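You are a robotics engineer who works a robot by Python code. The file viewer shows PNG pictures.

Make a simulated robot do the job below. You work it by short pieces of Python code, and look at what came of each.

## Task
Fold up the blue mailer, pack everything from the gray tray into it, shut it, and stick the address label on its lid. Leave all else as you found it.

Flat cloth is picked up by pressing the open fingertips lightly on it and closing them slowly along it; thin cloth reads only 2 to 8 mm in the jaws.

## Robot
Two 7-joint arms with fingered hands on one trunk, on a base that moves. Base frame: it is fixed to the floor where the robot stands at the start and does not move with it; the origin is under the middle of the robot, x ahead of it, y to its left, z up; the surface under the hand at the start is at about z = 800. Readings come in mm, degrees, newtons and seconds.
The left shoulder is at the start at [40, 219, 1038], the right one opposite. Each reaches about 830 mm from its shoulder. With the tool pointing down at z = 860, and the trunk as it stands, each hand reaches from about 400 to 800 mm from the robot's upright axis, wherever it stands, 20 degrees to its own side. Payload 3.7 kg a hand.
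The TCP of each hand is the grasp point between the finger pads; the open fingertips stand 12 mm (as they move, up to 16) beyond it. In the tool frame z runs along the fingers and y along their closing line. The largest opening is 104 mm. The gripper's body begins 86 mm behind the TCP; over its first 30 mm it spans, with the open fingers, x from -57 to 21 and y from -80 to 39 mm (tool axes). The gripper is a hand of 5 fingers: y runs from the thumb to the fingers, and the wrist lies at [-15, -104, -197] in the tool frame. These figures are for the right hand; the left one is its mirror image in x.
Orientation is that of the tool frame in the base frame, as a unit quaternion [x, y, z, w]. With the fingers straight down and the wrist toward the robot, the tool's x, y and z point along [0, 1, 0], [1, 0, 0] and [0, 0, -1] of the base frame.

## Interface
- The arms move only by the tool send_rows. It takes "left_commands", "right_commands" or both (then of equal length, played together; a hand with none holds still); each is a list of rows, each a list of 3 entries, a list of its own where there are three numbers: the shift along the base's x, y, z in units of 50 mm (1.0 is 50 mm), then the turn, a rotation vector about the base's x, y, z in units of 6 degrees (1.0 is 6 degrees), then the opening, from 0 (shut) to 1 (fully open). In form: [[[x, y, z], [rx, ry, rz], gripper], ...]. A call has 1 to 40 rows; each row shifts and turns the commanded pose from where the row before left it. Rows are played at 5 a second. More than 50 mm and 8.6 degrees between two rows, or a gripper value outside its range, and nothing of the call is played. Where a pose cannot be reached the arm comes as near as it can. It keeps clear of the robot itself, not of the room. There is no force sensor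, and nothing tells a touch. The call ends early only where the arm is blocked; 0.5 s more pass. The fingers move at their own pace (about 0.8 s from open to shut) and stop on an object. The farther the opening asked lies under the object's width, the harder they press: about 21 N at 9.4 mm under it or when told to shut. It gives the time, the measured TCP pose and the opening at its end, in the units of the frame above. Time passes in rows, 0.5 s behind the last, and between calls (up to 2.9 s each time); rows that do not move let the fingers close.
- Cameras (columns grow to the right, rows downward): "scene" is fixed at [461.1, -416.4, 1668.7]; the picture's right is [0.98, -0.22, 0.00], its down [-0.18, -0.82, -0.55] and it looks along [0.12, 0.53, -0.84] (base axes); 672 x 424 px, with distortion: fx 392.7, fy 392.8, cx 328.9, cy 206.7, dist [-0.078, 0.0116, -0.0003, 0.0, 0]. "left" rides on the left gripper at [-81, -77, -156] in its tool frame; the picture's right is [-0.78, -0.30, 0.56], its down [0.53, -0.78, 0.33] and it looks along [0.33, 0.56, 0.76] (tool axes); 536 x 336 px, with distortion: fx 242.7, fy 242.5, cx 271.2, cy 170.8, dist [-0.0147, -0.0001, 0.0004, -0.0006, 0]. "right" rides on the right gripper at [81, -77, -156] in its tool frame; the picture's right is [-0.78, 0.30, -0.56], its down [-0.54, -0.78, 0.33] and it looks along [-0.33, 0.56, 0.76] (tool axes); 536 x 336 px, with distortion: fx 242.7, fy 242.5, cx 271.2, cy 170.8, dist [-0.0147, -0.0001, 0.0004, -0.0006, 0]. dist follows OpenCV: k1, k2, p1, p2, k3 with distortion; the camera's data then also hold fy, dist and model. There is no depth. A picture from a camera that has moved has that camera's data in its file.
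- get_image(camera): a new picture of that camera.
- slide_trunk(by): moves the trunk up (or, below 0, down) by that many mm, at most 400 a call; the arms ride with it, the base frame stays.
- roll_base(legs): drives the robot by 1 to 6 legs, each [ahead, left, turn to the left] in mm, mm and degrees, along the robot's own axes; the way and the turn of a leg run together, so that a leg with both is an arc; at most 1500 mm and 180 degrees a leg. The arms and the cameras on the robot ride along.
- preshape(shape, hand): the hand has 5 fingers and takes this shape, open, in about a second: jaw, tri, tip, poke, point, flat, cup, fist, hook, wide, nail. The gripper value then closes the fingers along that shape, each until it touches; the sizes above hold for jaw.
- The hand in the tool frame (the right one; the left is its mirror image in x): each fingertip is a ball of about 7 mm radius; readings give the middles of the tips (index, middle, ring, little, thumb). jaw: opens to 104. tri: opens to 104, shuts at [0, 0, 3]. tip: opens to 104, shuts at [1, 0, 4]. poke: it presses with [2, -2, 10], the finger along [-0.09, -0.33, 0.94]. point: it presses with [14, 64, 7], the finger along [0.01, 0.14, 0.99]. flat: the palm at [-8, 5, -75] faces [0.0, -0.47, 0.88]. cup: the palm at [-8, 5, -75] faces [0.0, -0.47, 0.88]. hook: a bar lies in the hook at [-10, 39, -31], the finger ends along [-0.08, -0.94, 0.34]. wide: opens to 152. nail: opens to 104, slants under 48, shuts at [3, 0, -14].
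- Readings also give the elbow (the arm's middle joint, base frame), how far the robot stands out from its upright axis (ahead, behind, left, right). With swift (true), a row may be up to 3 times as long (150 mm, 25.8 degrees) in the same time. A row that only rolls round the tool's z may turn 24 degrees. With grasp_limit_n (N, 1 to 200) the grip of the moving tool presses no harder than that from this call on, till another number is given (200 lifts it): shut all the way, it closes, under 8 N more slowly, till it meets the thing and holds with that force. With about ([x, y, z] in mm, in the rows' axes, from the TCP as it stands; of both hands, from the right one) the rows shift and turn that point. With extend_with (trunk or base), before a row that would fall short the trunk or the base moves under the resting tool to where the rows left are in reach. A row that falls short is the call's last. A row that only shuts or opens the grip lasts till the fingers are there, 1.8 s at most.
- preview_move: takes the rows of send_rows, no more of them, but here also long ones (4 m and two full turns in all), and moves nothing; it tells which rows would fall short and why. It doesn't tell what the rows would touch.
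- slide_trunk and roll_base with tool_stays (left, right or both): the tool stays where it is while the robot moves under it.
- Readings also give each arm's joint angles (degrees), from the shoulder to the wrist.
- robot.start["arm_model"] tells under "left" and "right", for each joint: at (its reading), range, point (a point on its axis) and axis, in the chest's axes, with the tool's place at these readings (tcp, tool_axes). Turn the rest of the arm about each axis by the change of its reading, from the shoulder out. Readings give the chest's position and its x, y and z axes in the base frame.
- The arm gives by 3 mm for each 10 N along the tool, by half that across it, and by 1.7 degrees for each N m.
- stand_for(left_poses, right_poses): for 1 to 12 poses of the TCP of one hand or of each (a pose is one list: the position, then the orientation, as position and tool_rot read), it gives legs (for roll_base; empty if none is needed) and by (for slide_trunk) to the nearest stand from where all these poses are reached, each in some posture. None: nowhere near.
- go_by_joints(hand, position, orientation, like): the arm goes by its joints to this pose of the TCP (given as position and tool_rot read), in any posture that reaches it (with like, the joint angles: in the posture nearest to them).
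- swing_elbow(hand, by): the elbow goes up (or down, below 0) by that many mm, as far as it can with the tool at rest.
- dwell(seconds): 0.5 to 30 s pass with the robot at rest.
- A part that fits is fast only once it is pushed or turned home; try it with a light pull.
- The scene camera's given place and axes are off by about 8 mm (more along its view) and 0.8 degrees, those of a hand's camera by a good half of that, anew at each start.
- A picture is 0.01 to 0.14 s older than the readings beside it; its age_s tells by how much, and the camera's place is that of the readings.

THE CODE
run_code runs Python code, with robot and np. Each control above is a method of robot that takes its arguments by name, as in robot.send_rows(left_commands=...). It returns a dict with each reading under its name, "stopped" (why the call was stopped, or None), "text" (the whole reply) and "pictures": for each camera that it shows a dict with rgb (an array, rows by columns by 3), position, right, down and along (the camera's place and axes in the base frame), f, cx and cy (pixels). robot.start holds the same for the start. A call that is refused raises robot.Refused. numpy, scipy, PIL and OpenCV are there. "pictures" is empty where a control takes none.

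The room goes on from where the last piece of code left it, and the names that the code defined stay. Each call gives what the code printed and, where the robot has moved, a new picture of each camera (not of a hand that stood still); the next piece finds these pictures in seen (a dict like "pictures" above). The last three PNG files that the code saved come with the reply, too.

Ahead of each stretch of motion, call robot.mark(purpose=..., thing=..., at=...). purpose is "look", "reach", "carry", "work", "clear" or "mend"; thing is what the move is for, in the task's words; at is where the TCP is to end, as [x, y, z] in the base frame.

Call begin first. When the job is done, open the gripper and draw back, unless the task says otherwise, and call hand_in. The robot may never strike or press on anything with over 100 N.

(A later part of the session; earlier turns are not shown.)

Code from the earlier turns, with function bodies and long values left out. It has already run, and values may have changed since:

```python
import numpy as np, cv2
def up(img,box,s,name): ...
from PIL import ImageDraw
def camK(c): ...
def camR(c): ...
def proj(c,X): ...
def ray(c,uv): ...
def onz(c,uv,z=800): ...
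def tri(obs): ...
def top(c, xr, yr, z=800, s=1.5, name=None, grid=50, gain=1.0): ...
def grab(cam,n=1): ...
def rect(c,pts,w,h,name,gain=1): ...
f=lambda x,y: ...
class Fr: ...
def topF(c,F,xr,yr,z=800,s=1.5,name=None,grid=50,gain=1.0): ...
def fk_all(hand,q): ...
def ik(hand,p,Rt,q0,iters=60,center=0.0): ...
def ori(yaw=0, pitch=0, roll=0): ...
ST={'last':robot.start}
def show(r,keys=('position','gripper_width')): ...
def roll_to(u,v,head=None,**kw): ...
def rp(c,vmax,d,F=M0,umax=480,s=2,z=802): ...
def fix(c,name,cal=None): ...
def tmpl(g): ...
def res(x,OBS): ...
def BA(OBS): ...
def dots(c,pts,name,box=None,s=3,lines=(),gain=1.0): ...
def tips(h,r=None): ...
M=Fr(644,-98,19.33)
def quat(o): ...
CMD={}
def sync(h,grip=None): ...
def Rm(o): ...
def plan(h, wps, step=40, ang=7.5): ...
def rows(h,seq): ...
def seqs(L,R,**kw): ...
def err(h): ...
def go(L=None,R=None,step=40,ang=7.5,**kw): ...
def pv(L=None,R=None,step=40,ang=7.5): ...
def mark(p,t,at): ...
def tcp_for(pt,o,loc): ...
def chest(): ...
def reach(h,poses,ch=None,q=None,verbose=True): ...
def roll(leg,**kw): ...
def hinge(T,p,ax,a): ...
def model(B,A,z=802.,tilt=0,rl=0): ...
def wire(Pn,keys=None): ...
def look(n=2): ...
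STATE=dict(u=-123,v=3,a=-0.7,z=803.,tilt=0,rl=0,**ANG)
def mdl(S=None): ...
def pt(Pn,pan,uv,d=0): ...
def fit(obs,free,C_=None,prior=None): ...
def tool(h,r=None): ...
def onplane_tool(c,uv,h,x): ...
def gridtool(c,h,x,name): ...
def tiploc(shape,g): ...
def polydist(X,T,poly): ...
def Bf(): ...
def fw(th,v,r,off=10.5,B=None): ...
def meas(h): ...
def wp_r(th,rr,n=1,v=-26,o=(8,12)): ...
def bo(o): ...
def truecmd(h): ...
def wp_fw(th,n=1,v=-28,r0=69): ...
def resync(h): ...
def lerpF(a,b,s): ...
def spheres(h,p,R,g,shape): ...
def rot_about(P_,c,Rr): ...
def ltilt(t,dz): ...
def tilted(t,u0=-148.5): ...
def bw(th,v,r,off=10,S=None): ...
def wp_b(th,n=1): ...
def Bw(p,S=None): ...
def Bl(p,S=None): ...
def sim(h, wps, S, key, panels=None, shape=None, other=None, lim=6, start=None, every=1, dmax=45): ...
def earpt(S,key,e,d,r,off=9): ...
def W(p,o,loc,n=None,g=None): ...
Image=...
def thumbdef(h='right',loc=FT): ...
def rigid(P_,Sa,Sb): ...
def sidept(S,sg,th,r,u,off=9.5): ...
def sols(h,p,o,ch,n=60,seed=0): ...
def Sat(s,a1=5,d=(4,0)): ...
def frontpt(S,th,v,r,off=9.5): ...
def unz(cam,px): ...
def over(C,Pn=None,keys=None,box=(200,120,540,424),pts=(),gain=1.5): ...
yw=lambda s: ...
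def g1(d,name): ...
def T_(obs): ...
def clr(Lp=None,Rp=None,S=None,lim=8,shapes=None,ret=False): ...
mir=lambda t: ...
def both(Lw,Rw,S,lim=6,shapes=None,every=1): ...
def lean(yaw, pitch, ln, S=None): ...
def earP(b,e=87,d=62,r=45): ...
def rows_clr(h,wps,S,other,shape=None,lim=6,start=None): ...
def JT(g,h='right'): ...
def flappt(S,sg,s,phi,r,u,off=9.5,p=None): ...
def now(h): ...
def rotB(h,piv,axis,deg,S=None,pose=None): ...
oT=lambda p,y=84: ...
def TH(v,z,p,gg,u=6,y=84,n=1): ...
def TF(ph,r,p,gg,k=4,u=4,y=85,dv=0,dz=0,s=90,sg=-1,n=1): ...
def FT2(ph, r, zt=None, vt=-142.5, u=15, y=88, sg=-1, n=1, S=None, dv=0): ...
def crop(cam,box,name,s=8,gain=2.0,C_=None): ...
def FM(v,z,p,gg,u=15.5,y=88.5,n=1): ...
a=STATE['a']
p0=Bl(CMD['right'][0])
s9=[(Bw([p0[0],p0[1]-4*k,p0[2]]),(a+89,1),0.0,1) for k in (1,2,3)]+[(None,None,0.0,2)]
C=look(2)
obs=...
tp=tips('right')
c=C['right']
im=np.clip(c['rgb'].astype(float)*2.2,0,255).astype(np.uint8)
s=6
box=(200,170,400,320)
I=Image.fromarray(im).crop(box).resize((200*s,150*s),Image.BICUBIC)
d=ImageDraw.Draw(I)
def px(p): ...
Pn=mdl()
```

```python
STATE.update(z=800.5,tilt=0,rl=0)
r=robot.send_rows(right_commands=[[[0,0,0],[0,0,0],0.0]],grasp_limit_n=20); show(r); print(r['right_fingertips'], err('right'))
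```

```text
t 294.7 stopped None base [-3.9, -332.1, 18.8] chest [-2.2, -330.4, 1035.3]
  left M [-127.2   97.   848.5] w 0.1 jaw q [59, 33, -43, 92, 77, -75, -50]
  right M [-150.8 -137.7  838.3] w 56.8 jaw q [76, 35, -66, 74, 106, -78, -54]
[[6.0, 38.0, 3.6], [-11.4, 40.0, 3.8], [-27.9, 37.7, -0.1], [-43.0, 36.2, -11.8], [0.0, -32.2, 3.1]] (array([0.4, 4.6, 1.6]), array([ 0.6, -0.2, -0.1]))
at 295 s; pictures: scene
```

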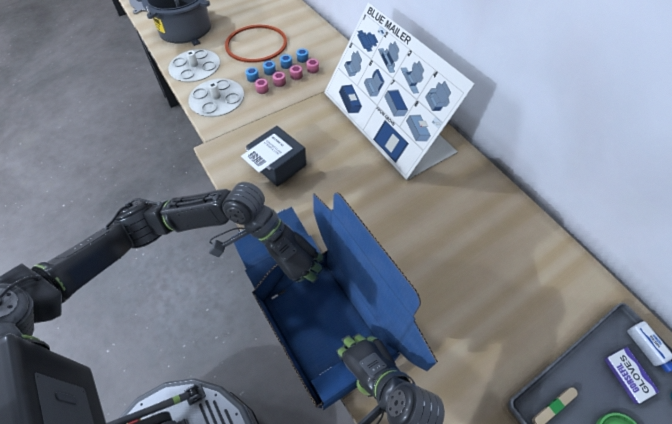

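```python
a=STATE['a']; print(Bl(CMD['right'][0]),Bl(meas('right')[0]))
Lb=rotB('left',[85.5,0,0],[0,1,0],-3.3); Lb=(Lb[0]+[0,0,-6],Lb[1],Lb[2])
p0=Bl(CMD['right'][0])
s10=[(Bw([p0[0],-124,p0[2]+1]),(a+89,2),0.85,1),(Bw([p0[0],-131,p0[2]+1]),(a+89,2),0.85,2)]
mark('work','blue mailer (lock the right flap)',s10[-1][0])
r=go([Lb+(3,)],s10,grasp_limit_n=200)
print(r['right_fingertips'],Bl(M.l(tips('right'))).round(1).tolist())
C=look(1); over(C,box=(200,120,540,424))
```

```text
[   2.08676059 -120.47773898   34.24513016] [   2.5627916  -115.85691878   35.8       ]
t 297.3 stopped None base [-3.8, -332.2, 18.8] chest [-2.4, -333.6, 1034.3]
  left M [-131.2   95.   844.7] w 0.1 jaw q [57, 34, -43, 95, 75, -72, -51]
  right M [-152.1 -151.3  837.9] w 91.3 jaw q [76, 37, -66, 74, 107, -79, -56]
  err left [-0.1 -3.6  5.1] [ 0.2 -0.3 -0.8] tips [[-133.9, 93.3, 839.2], [-122.1, 93.7, 848.7], [-133.4, 105.7, 840.7]]
  err right [-1.   1.5  0.2] [ 0.2 -0.1 -0.2] tips [[-157.6, -97.5, 836.7], [-140.1, -97.0, 836.0], [-152.7, -203.5, 832.5]]
[[6.2, 53.6, 3.2], [-11.3, 54.3, 4.0], [-28.7, 52.0, 0.4], [-42.8, 50.9, -15.6], [-0.2, -52.4, 3.4]] [[-4.0, -75.7, 34.2], [13.5, -75.3, 33.5], [30.8, -78.1, 37.0], [44.9, -80.1, 53.0], [0.3, -181.7, 30.0]]
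at 297 s; pictures: scene, right, left, a.png, b.png, c.png
```

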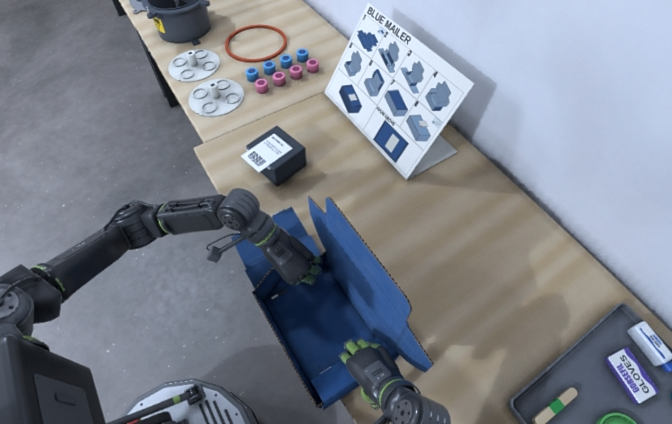

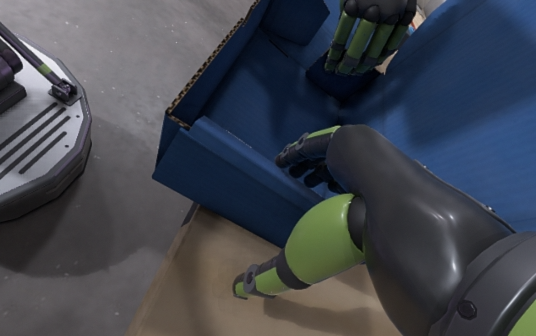

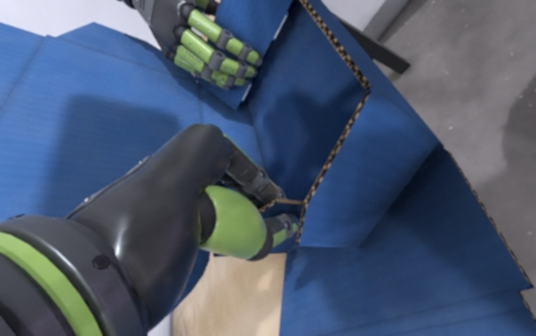

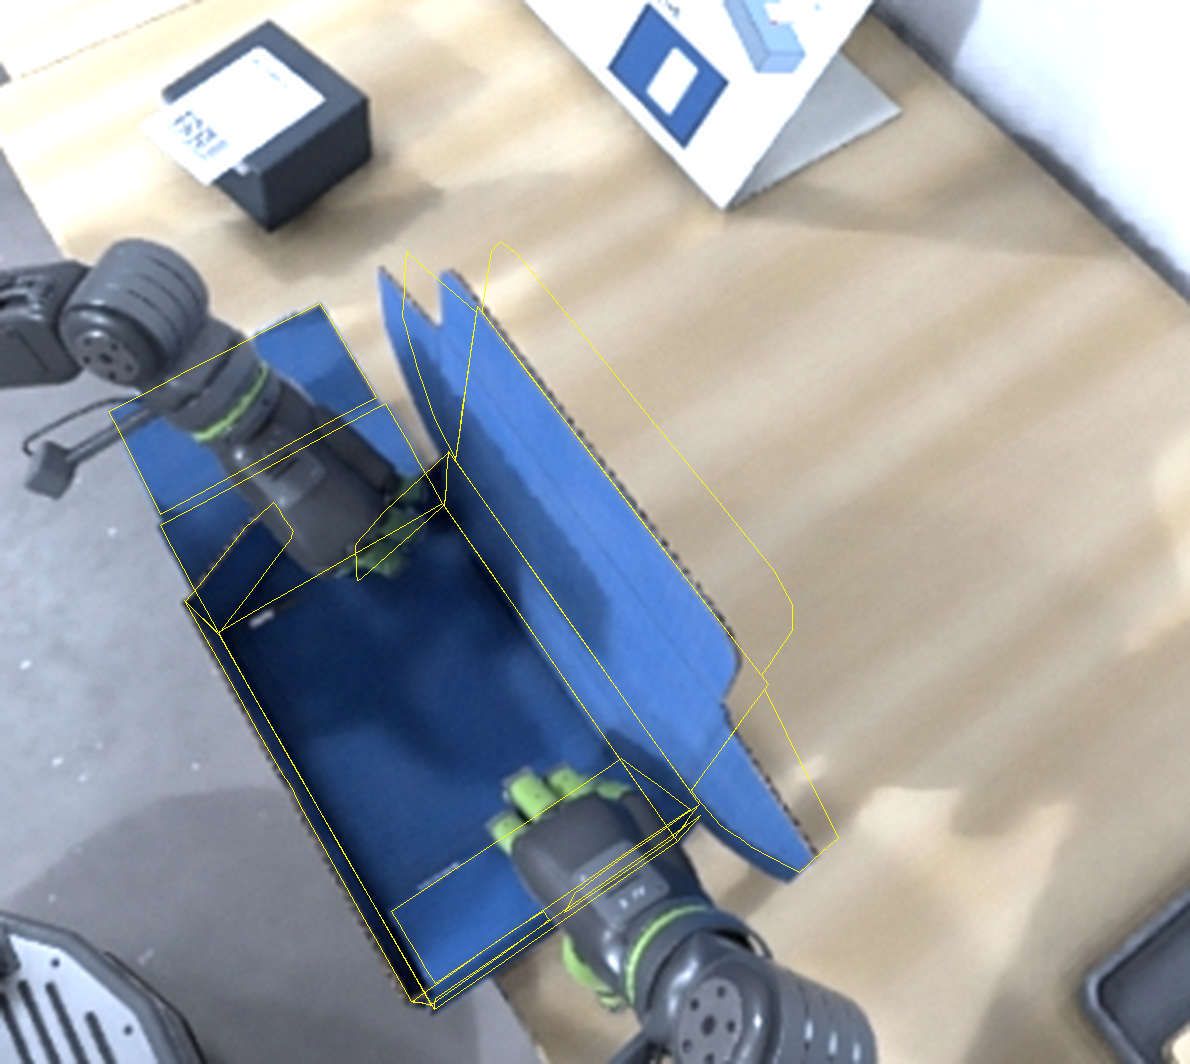

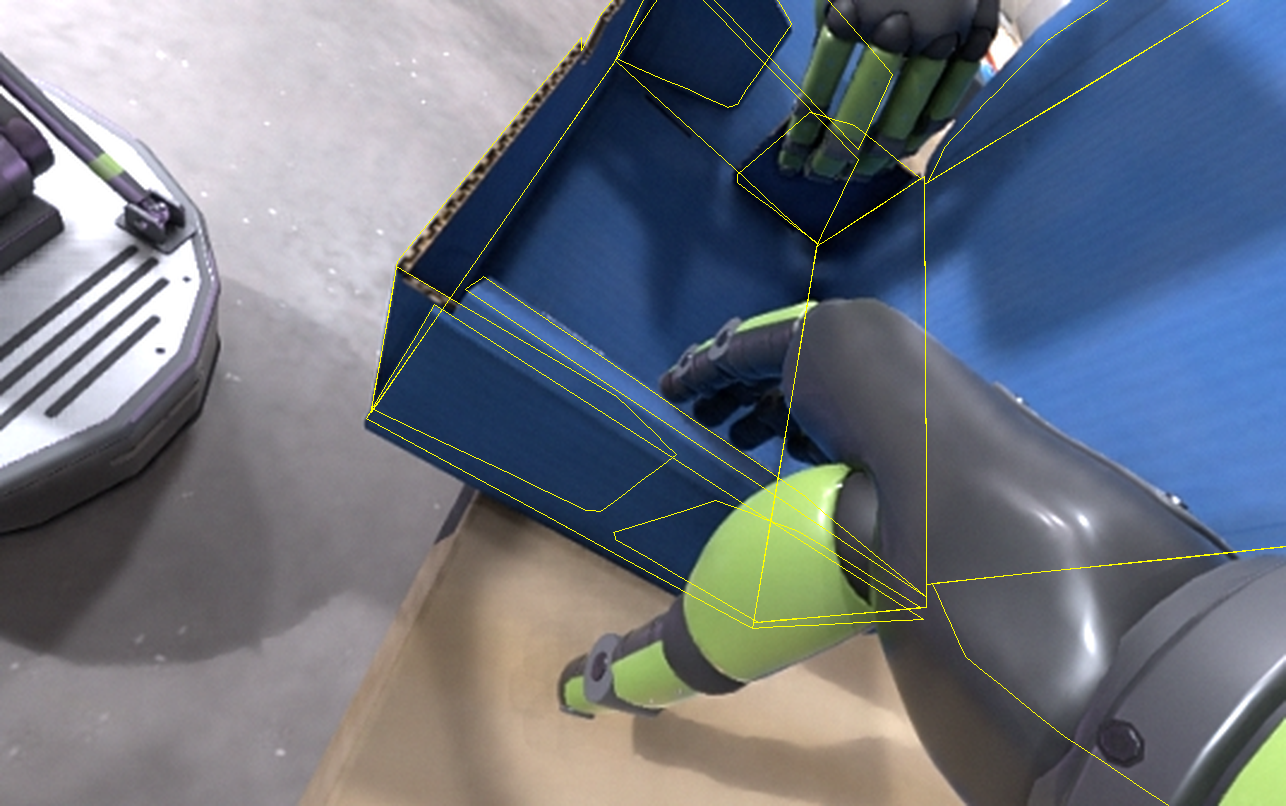

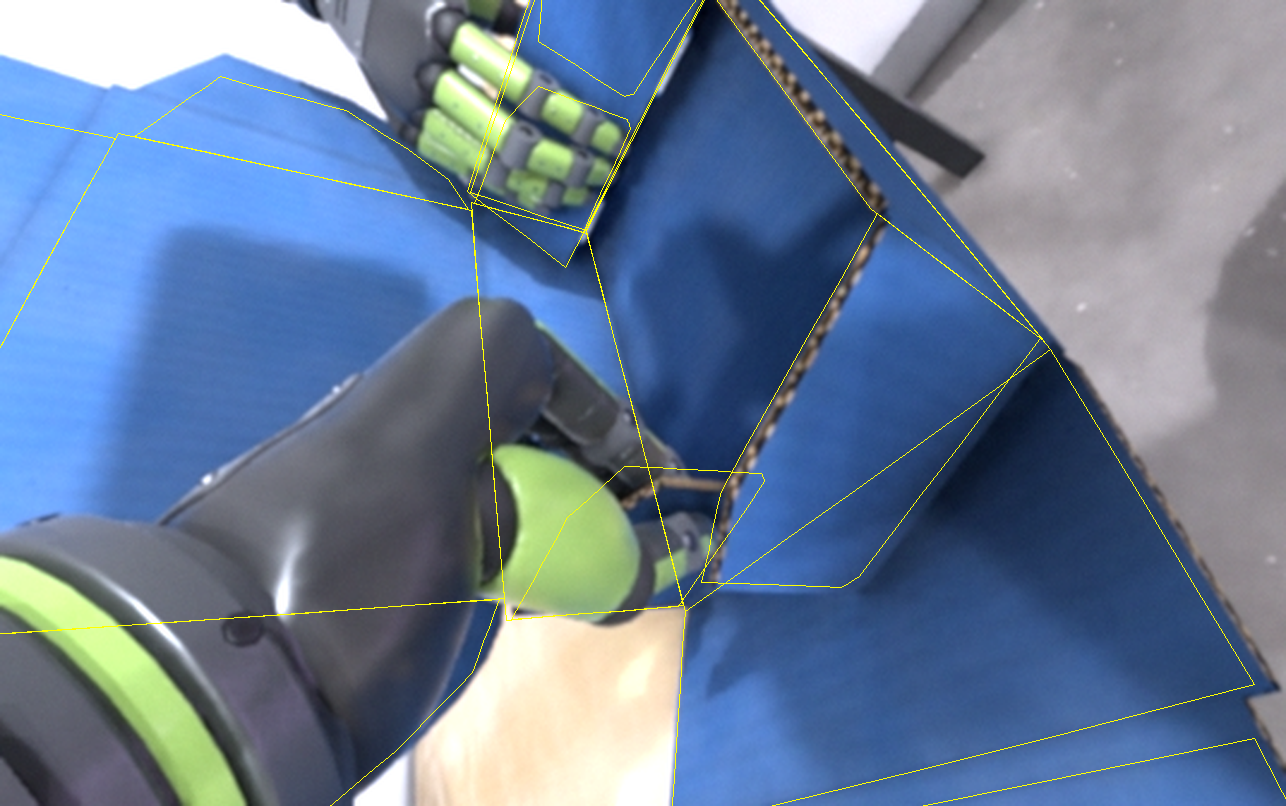

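```python
r=go(None,[(None,None,0.0,2)])
print(r['right_fingertips'],Bl(M.l(tips('right'))).round(1).tolist())
STATE.update(sR=90,iR=180,pR=90,b=91)
C=look(2); over(C,box=(200,120,540,424))
```

```text
t 307.4 stopped None base [-3.9, -332.2, 18.8] chest [-2.3, -333.1, 1034.3]
  left M [-131.5   95.3  844.2] w 0.1 jaw q [57, 34, -43, 95, 75, -72, -51]
  right M [-152.5 -150.7  837.5] w 67.5 jaw q [76, 37, -66, 74, 107, -79, -56]
  err right [-1.3  2.1 -0.2] [ 0.2 -0.  -0.2] tips [[-157.2, -102.0, 834.6], [-140.5, -102.5, 835.9], [-152.8, -180.4, 833.5]]
[[5.4, 48.5, 4.8], [-11.3, 48.3, 3.5], [-26.9, 51.6, 0.6], [-43.6, 44.5, -12.4], [-0.1, -29.8, 2.9]] [[-3.7, -80.2, 32.1], [13.0, -80.8, 33.4], [28.7, -77.9, 36.4], [45.2, -85.8, 49.1], [0.3, -158.6, 31.0]]
at 312 s; pictures: scene, right, a.png, b.png, c.png
```

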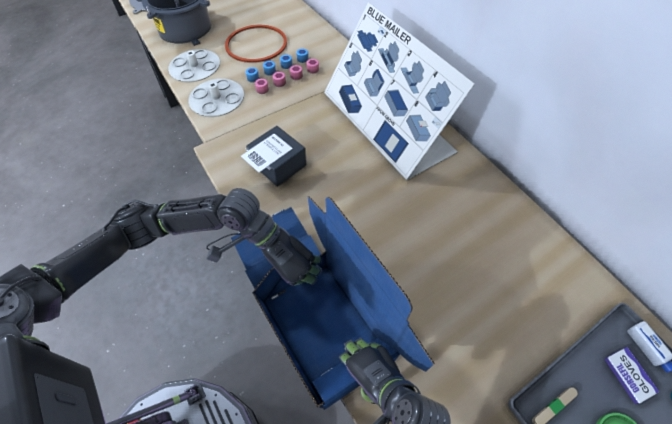

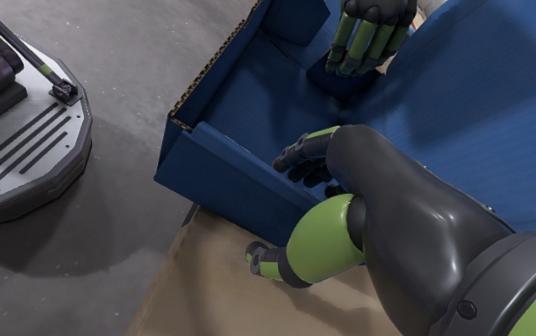

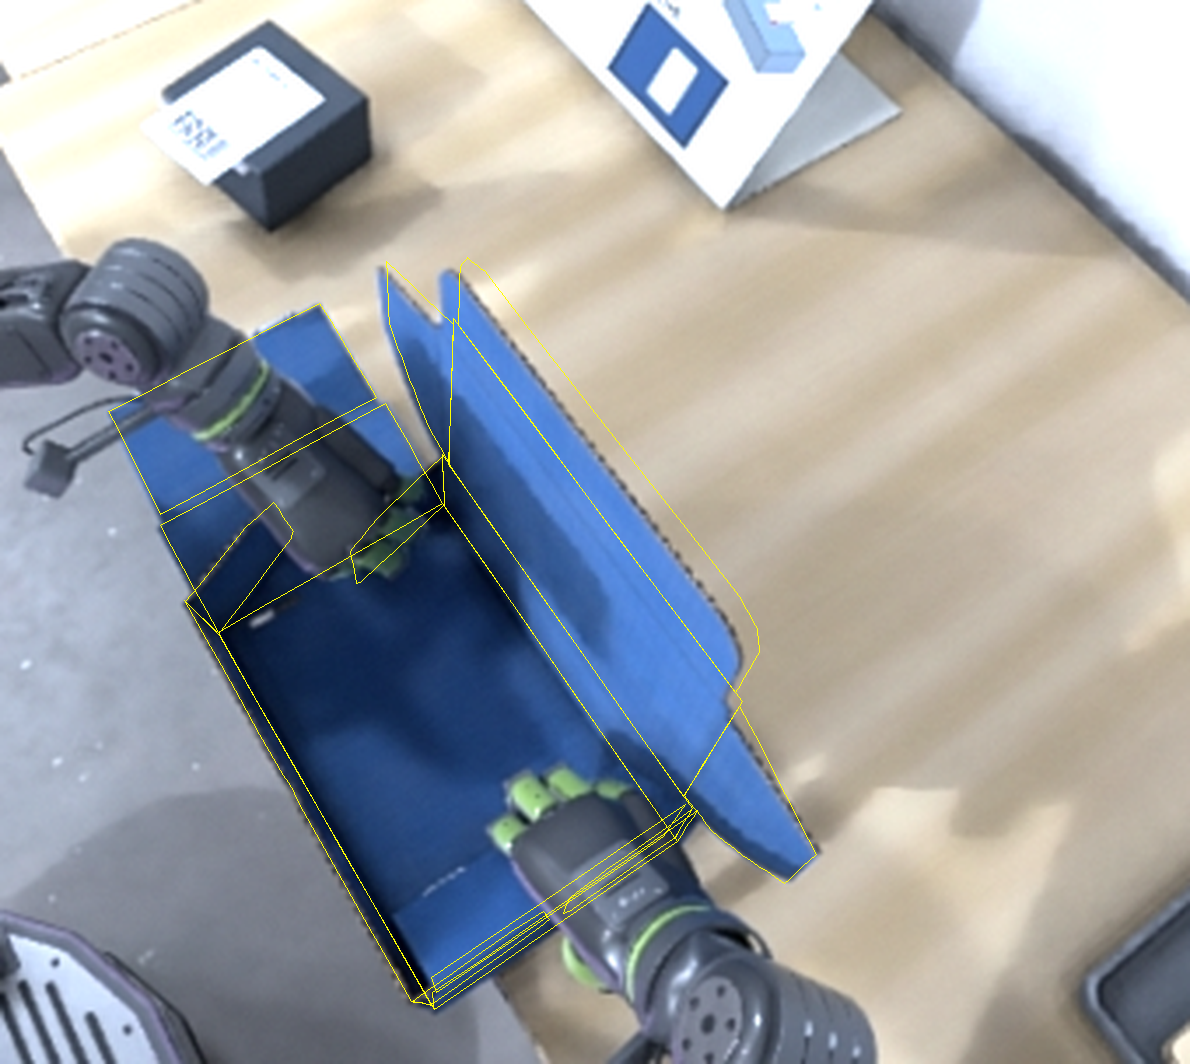

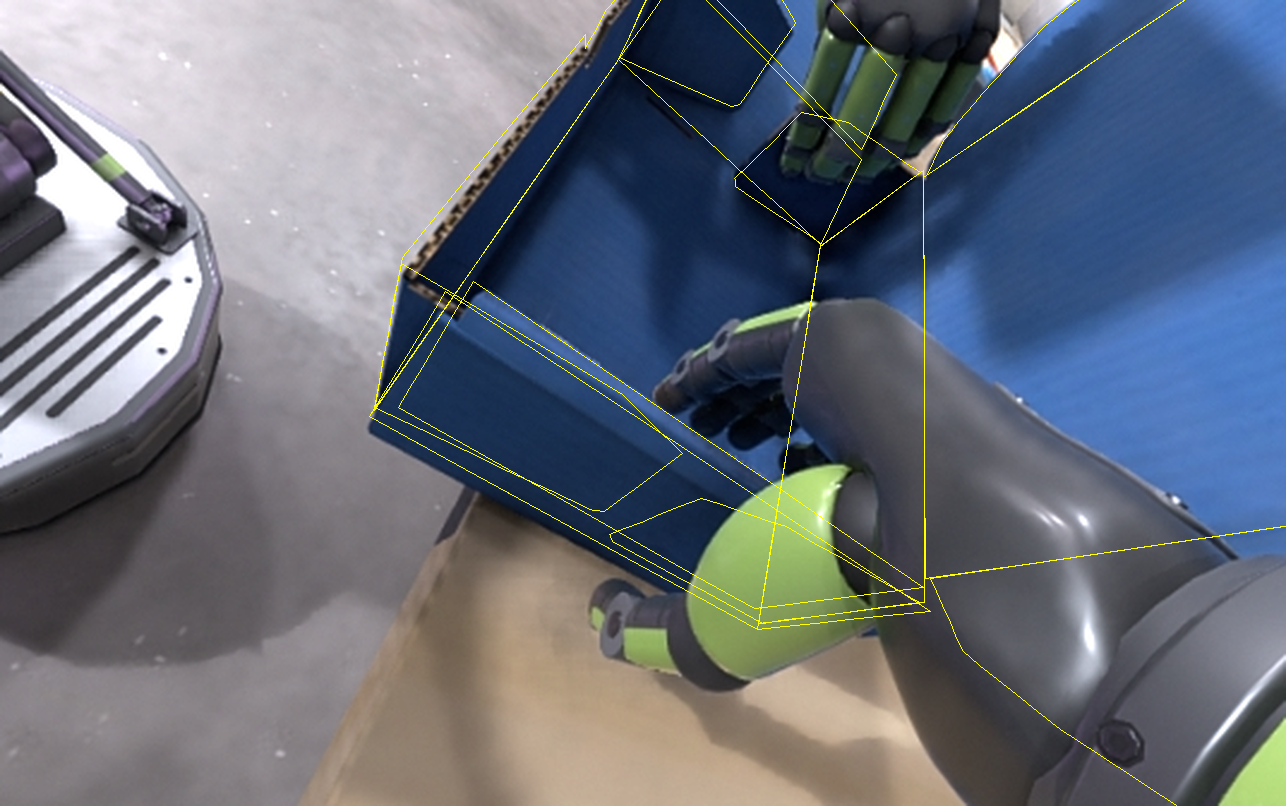

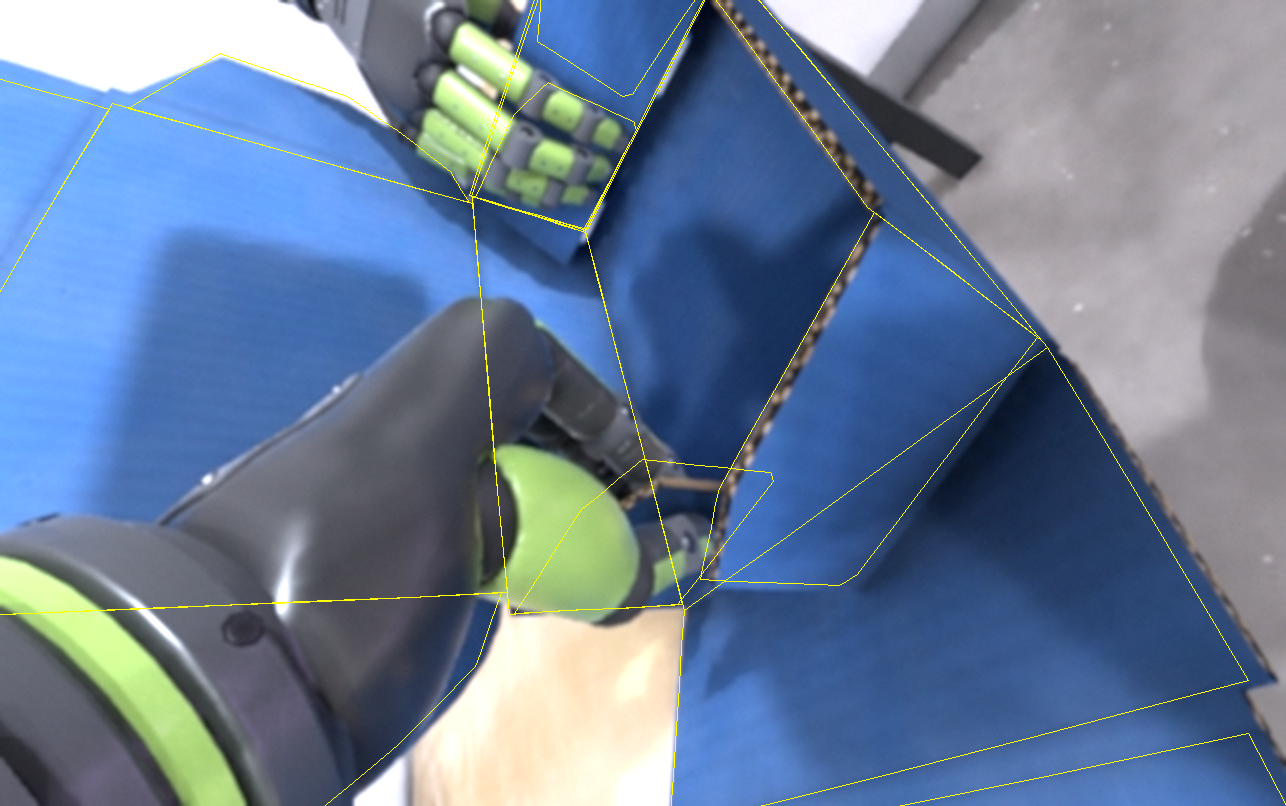

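```python
STATE.update(v=-22.8)
loc=np.array(ST['last']['right_fingertips'][1]); a=STATE['a']
def FL(v,z,p,u=13.5,y=89.5,n=1): return W(Bw([u,v,z]),(a+y,p),loc,n,0.0)
s11=[FL(-89.5,28,-2),FL(-100,23.5,-6),FL(-109,21.5,-9),FL(-116,21,-11),FL(-121,21,-11)]
print(Bl(CMD['right'][0]+CMD['right'][1]@loc))
pv(None,s11)
mark('work','blue mailer (lock the right flap)',s11[-1][0])
r=go(None,s11[:3])
print(r['right_fingertips'],Bl(M.l(tips('right'))).round(1).tolist(),err('left'))
STATE.update(iR=172)
C=look(2); over(C,box=(200,120,540,424))
```

```text
[ 14.23570446 -81.82882354  33.43290796]
5 every row is in reach
right fingertips at the last pose, as now bent (base frame): [[543.0, -286.0, 822.0], [559.0, -279.0, 822.0], [573.0, -270.0, 826.0], [590.0, -270.0, 840.0], [574.0, -356.0, 838.0]]
t 315.6 stopped None base [-3.9, -332.1, 18.8] chest [-4.2, -331.6, 1034.1]
  left M [-131.5   95.4  843.8] w 0.1 jaw q [57, 34, -43, 95, 75, -72, -51]
  right M [-151.9 -169.8  840. ] w 70.4 jaw q [80, 36, -69, 74, 101, -84, -54]
  err right [-0.6  9.   5. ] [ 1.6 -0.6  0. ] tips [[-157.4, -115.5, 829.8], [-139.3, -114.4, 830.3], [-151.9, -199.7, 841.0]]
[[5.8, 55.1, 3.0], [-12.3, 56.2, 2.6], [-26.4, 53.5, 0.2], [-43.6, 44.5, -12.4], [-0.1, -29.8, 2.9]] [[-4.0, -92.7, 27.3], [14.1, -91.7, 27.8], [28.2, -94.2, 30.7], [45.2, -101.7, 44.5], [1.1, -176.9, 38.5]] (array([-0.5, -3.1,  4.2]), array([ 0.3, -0.2, -1.4]))
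at 320 s; pictures: scene, right, a.png, b.png, c.png
```

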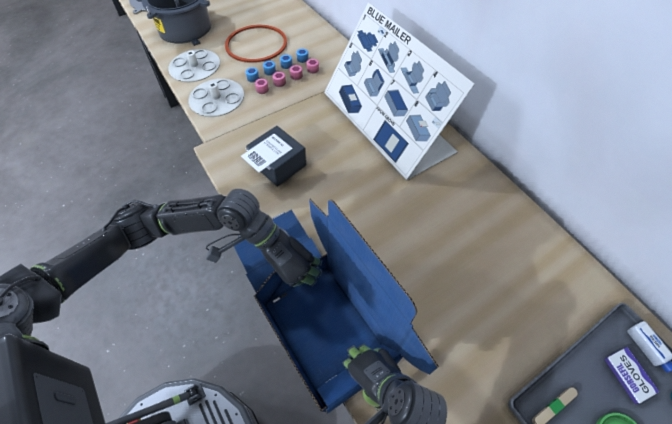

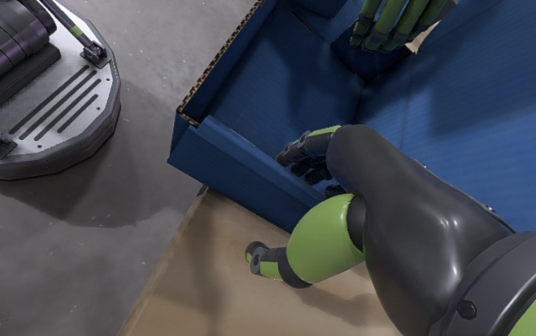

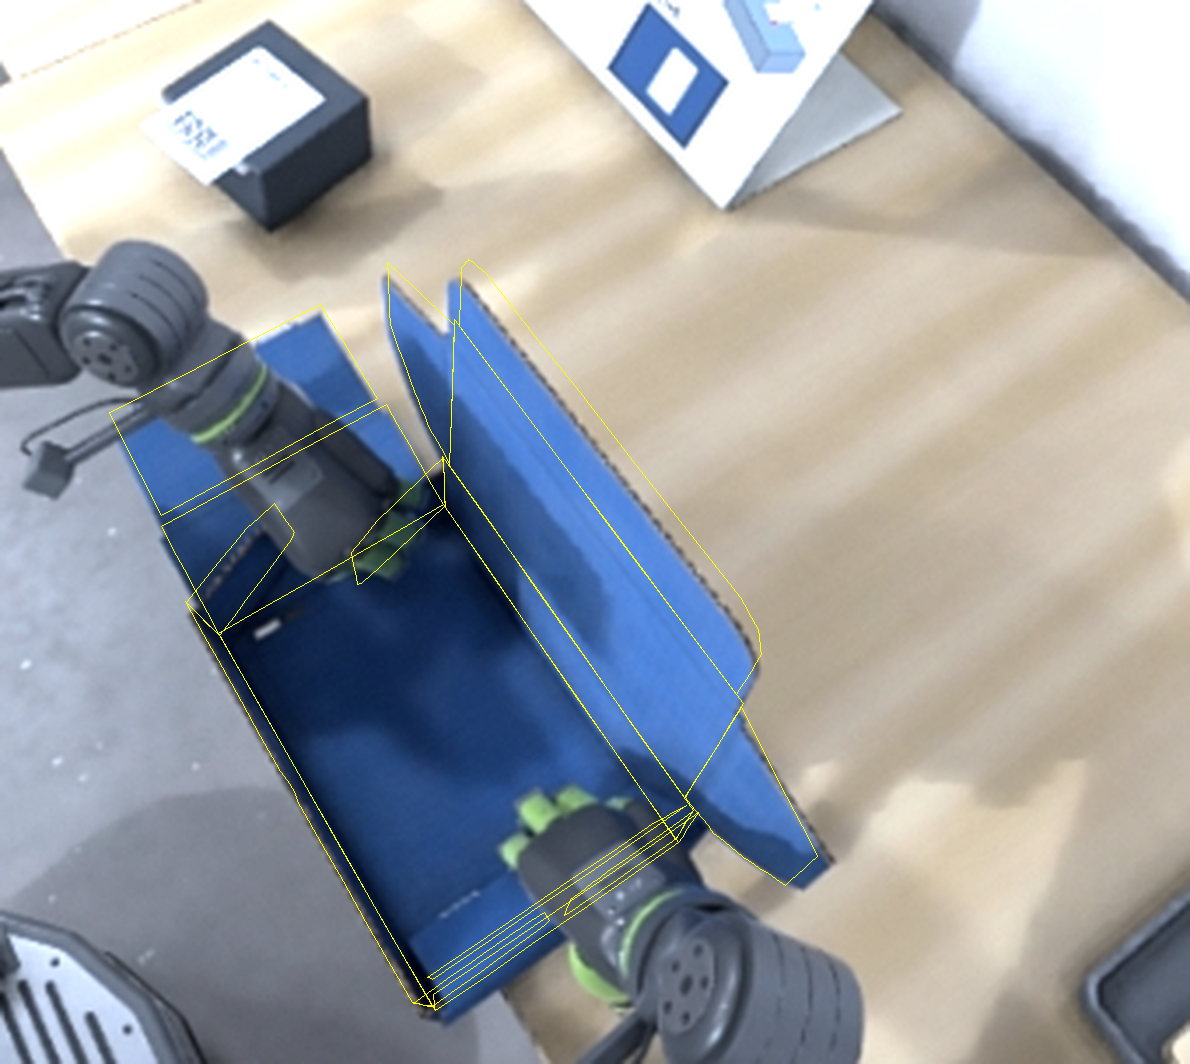

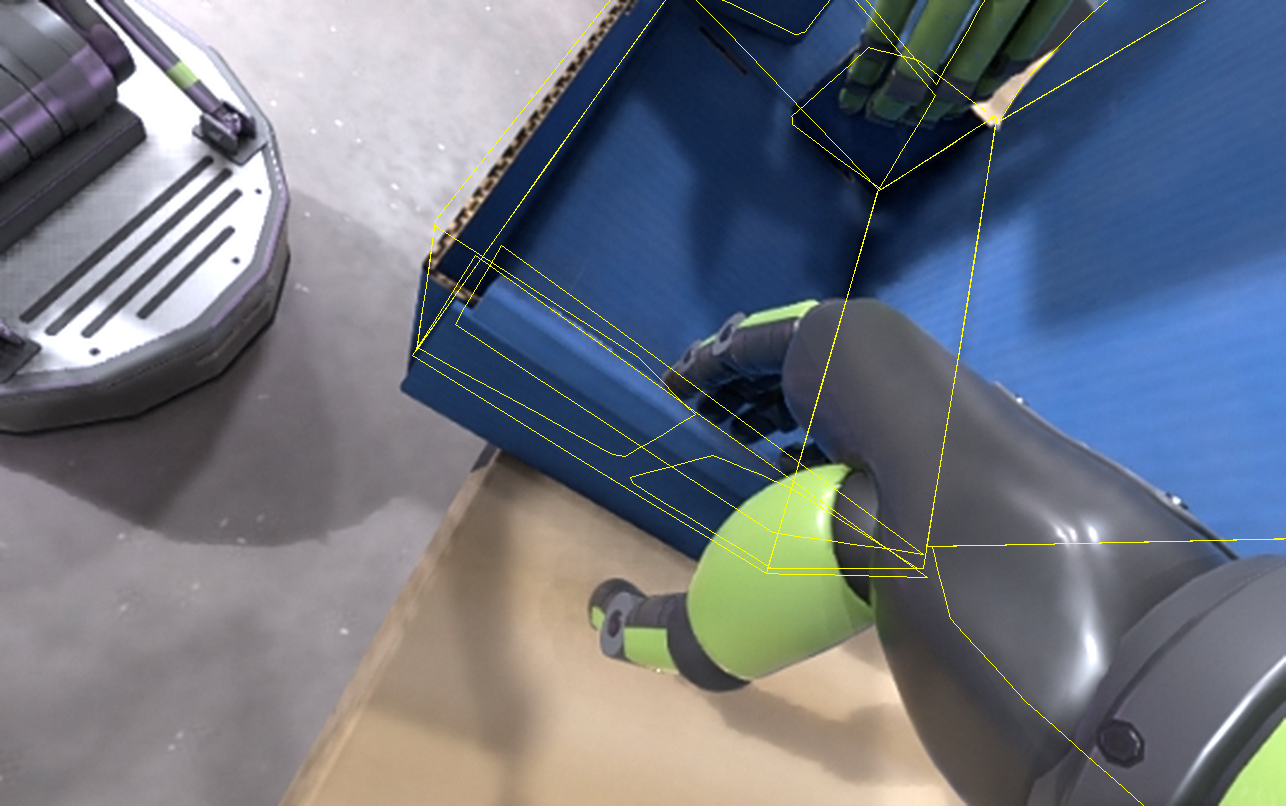

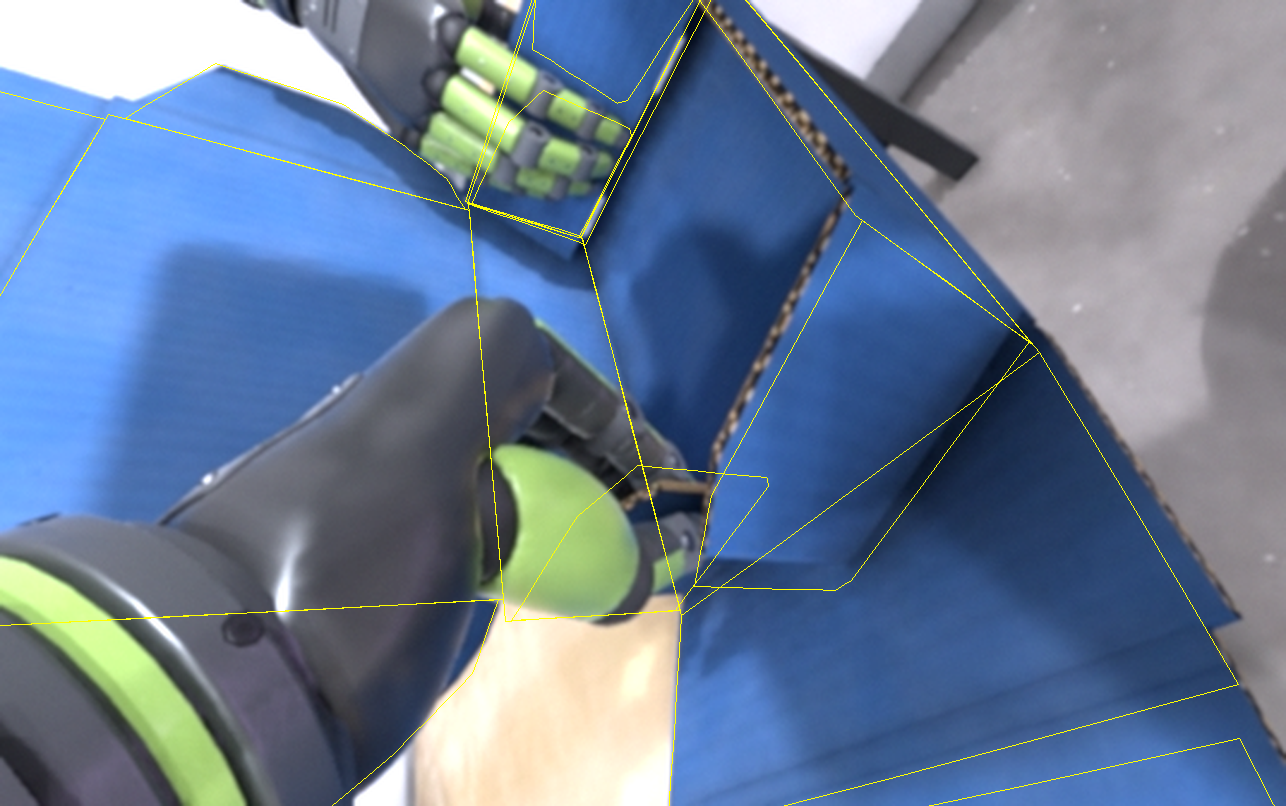

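```python
STATE.update(sR=87.7,iR=146,pR=65,f=83,v=-31,a=1)
obs=[('right','iR',((-80,-292.7),(80,-292.7)),(590,333)),('right','f',(-163,-129),(425,263)),('right','base',(-85.5,-131.5),(402,388)),('right','sR',(-85.5,-210),(454,303)),('right','sR',((-85.5,-131.5),(85.5,-131.5)),(680,550)),
('right','b',(163,129),(1000,127)),('right','base',(85.5,131.5),(885,192)),
('left','f',(-163,129),(853,185)),('left','eFL',(-146,210),(703,545)),('left','base',(85.5,131.5),(678,595)),('left','b',(163,129),(503,604)),('left','base',(-85.5,131.5),(1033,320)),('left','sL',(-85.5,210),(1242,618)),
('left','iR',(80,-292.7),(572,255)),('left','iR',((-80,-292.7),(80,-292.7)),(697,8)),('left','dR',(300,-189.6),(219,64)),
('scene','dL',(300,189.6),(384,276)),('scene','dR',(300,-189.6),(833,860)),('scene','dR',(324,-121),(741,722)),('scene','f',(-163,129),(190,612)),('scene','f',(-163,-129),(424,1015)),
('scene','iR',(-80,-292.7),(410,938)),('scene','iL',(80,292.7),(322,314))]
fit(obs,['u','v','a','z','tilt','f','b','eFL','sR','iR','sL'])
tp=tips('right'); print(Bl(M.l(tp)).round(1).tolist())
over(C,box=(200,120,540,424))
crop('right',(150,80,250,180),'d.png',s=10,gain=2.5); crop('left',(150,0,340,130),'e.png',s=6,gain=2.5)
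```

```text
{'u': -153.5, 'v': -30.3, 'a': 1.4, 'z': 798.5, 'tilt': 1.3, 'f': 83.5, 'b': 89.9, 'eFL': 68.3, 'sR': 88.1, 'iR': 147.1, 'sL': 18.8} res [0.2 1.1 1.7 2.2 3.7 4.7 4.4 0.7 0.7 2.3 1.4 1.4 0.2 4.  1.2 0.8 1.2 1.3
 3.5 1.6 1.  0.4 1.9]
[[-6.1, -85.2, 27.3], [12.1, -84.5, 27.8], [26.1, -87.3, 30.7], [42.9, -95.0, 44.5], [-2.6, -169.5, 38.5]]
at 320 s; pictures: c.png, d.png, e.png
```

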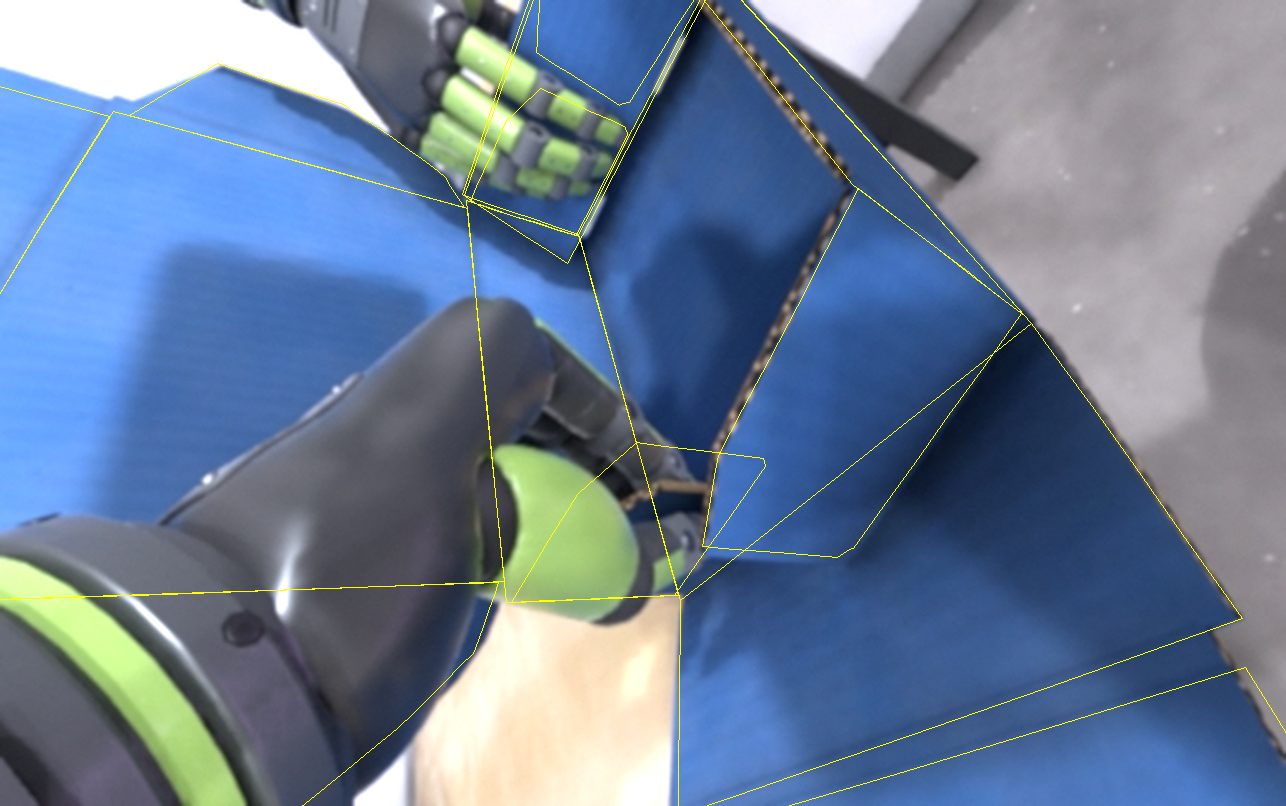

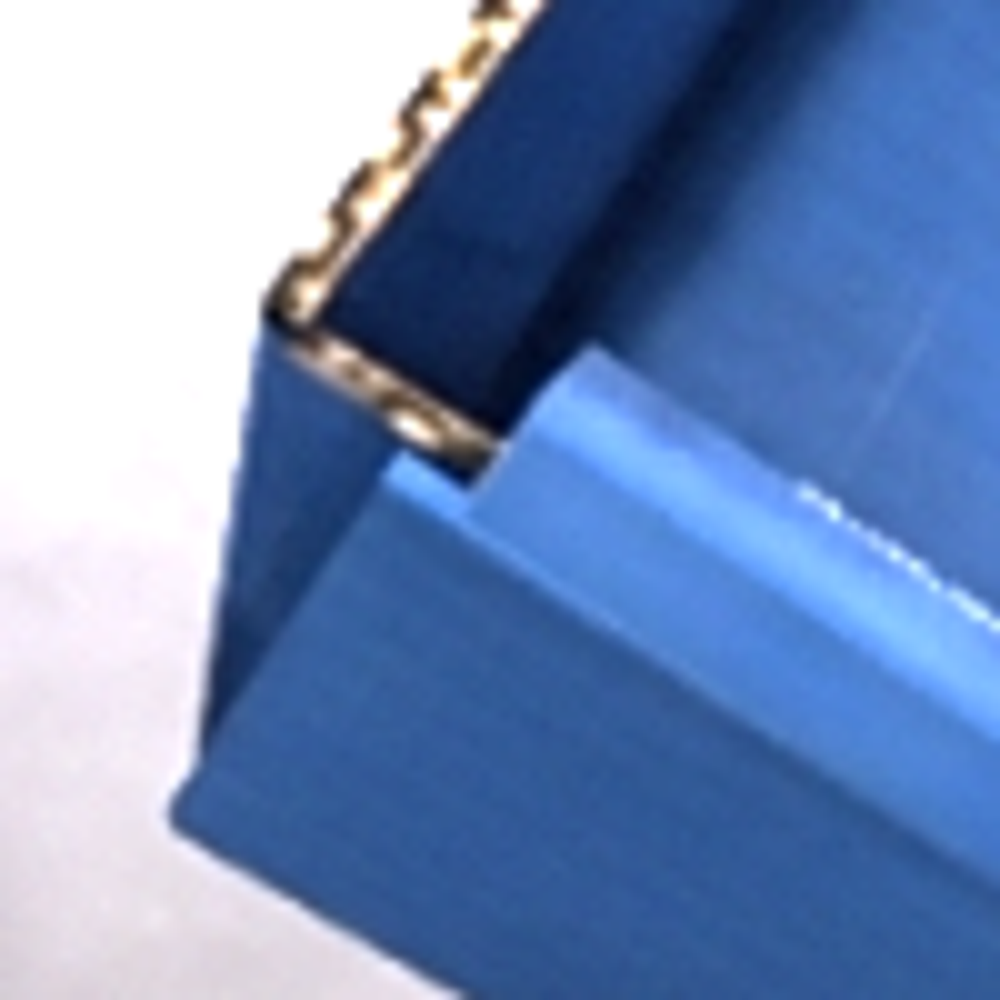

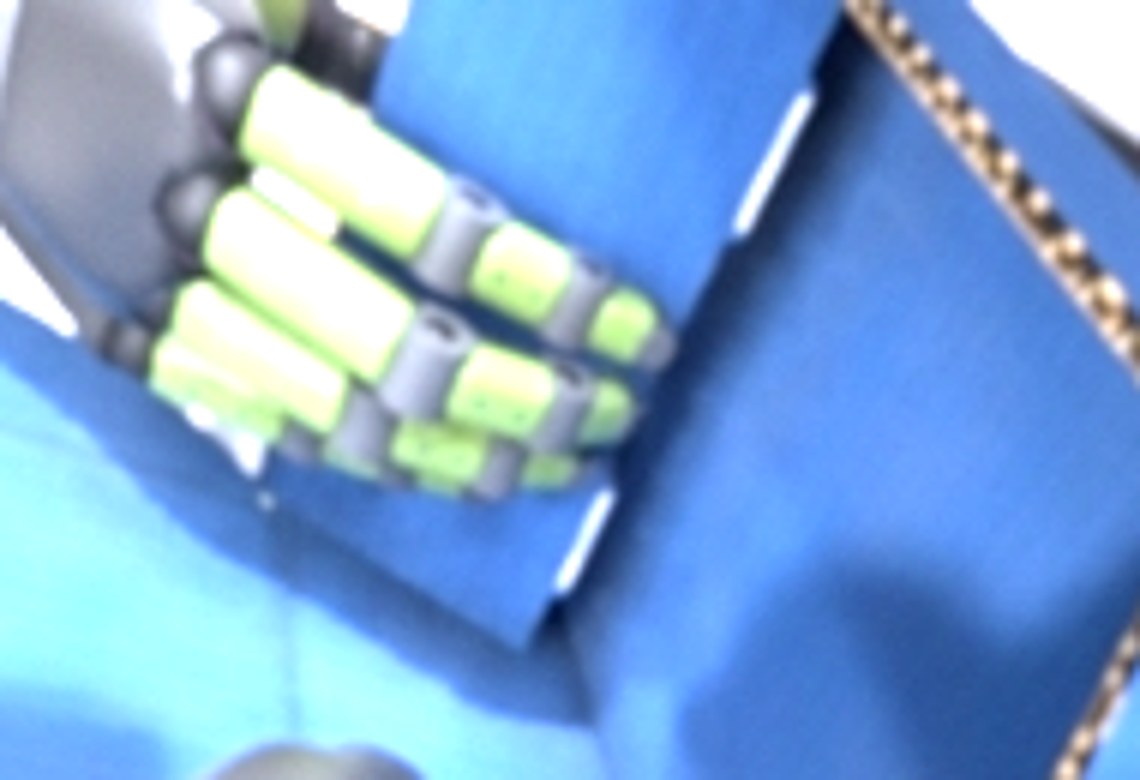

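```python
STATE.update(z=800.5,tilt=0,rl=0); a=STATE['a']
print(Bl(CMD['right'][0]+CMD['right'][1]@loc))
s12=[FL(-104,16,-9,u=12),FL(-109,12,-10,u=12)]
mark('work','blue mailer (lock the right flap)',s12[-1][0])
r=go(None,s12)
print(r['right_fingertips'],Bl(M.l(tips('right'))).round(1).tolist(),err('left'))
C=look(2); over(C,box=(200,120,540,424))
```

```text
[  11.08203693 -101.75610622   21.5       ]
t 322.3 stopped None base [-3.9, -332.1, 18.8] chest [-4.3, -331.3, 1035.8]
  left M [-131.7   96.   843.5] w 0.1 jaw q [57, 34, -43, 95, 75, -72, -52]
  right M [-151.  -173.1  837.5] w 69.6 jaw q [79, 36, -69, 73, 101, -84, -56]
  err right [-1.7 13.  11.2] [ 2.8 -1.1  0.3] tips [[-158.2, -117.2, 828.3], [-140.5, -117.0, 828.3], [-150.9, -202.5, 837.8]]
[[6.2, 56.7, 2.0], [-11.5, 56.6, 2.4], [-26.7, 55.0, 0.1], [-42.6, 45.9, -14.1], [0.5, -29.2, 3.4]] [[-6.8, -86.8, 25.8], [10.9, -87.0, 25.8], [26.0, -88.4, 28.5], [41.6, -95.7, 44.1], [-1.7, -172.2, 35.3]] (array([-0.7, -2.5,  3.9]), array([ 0.3, -0.3, -1.5]))
at 327 s; pictures: scene, a.png, b.png, c.png
```

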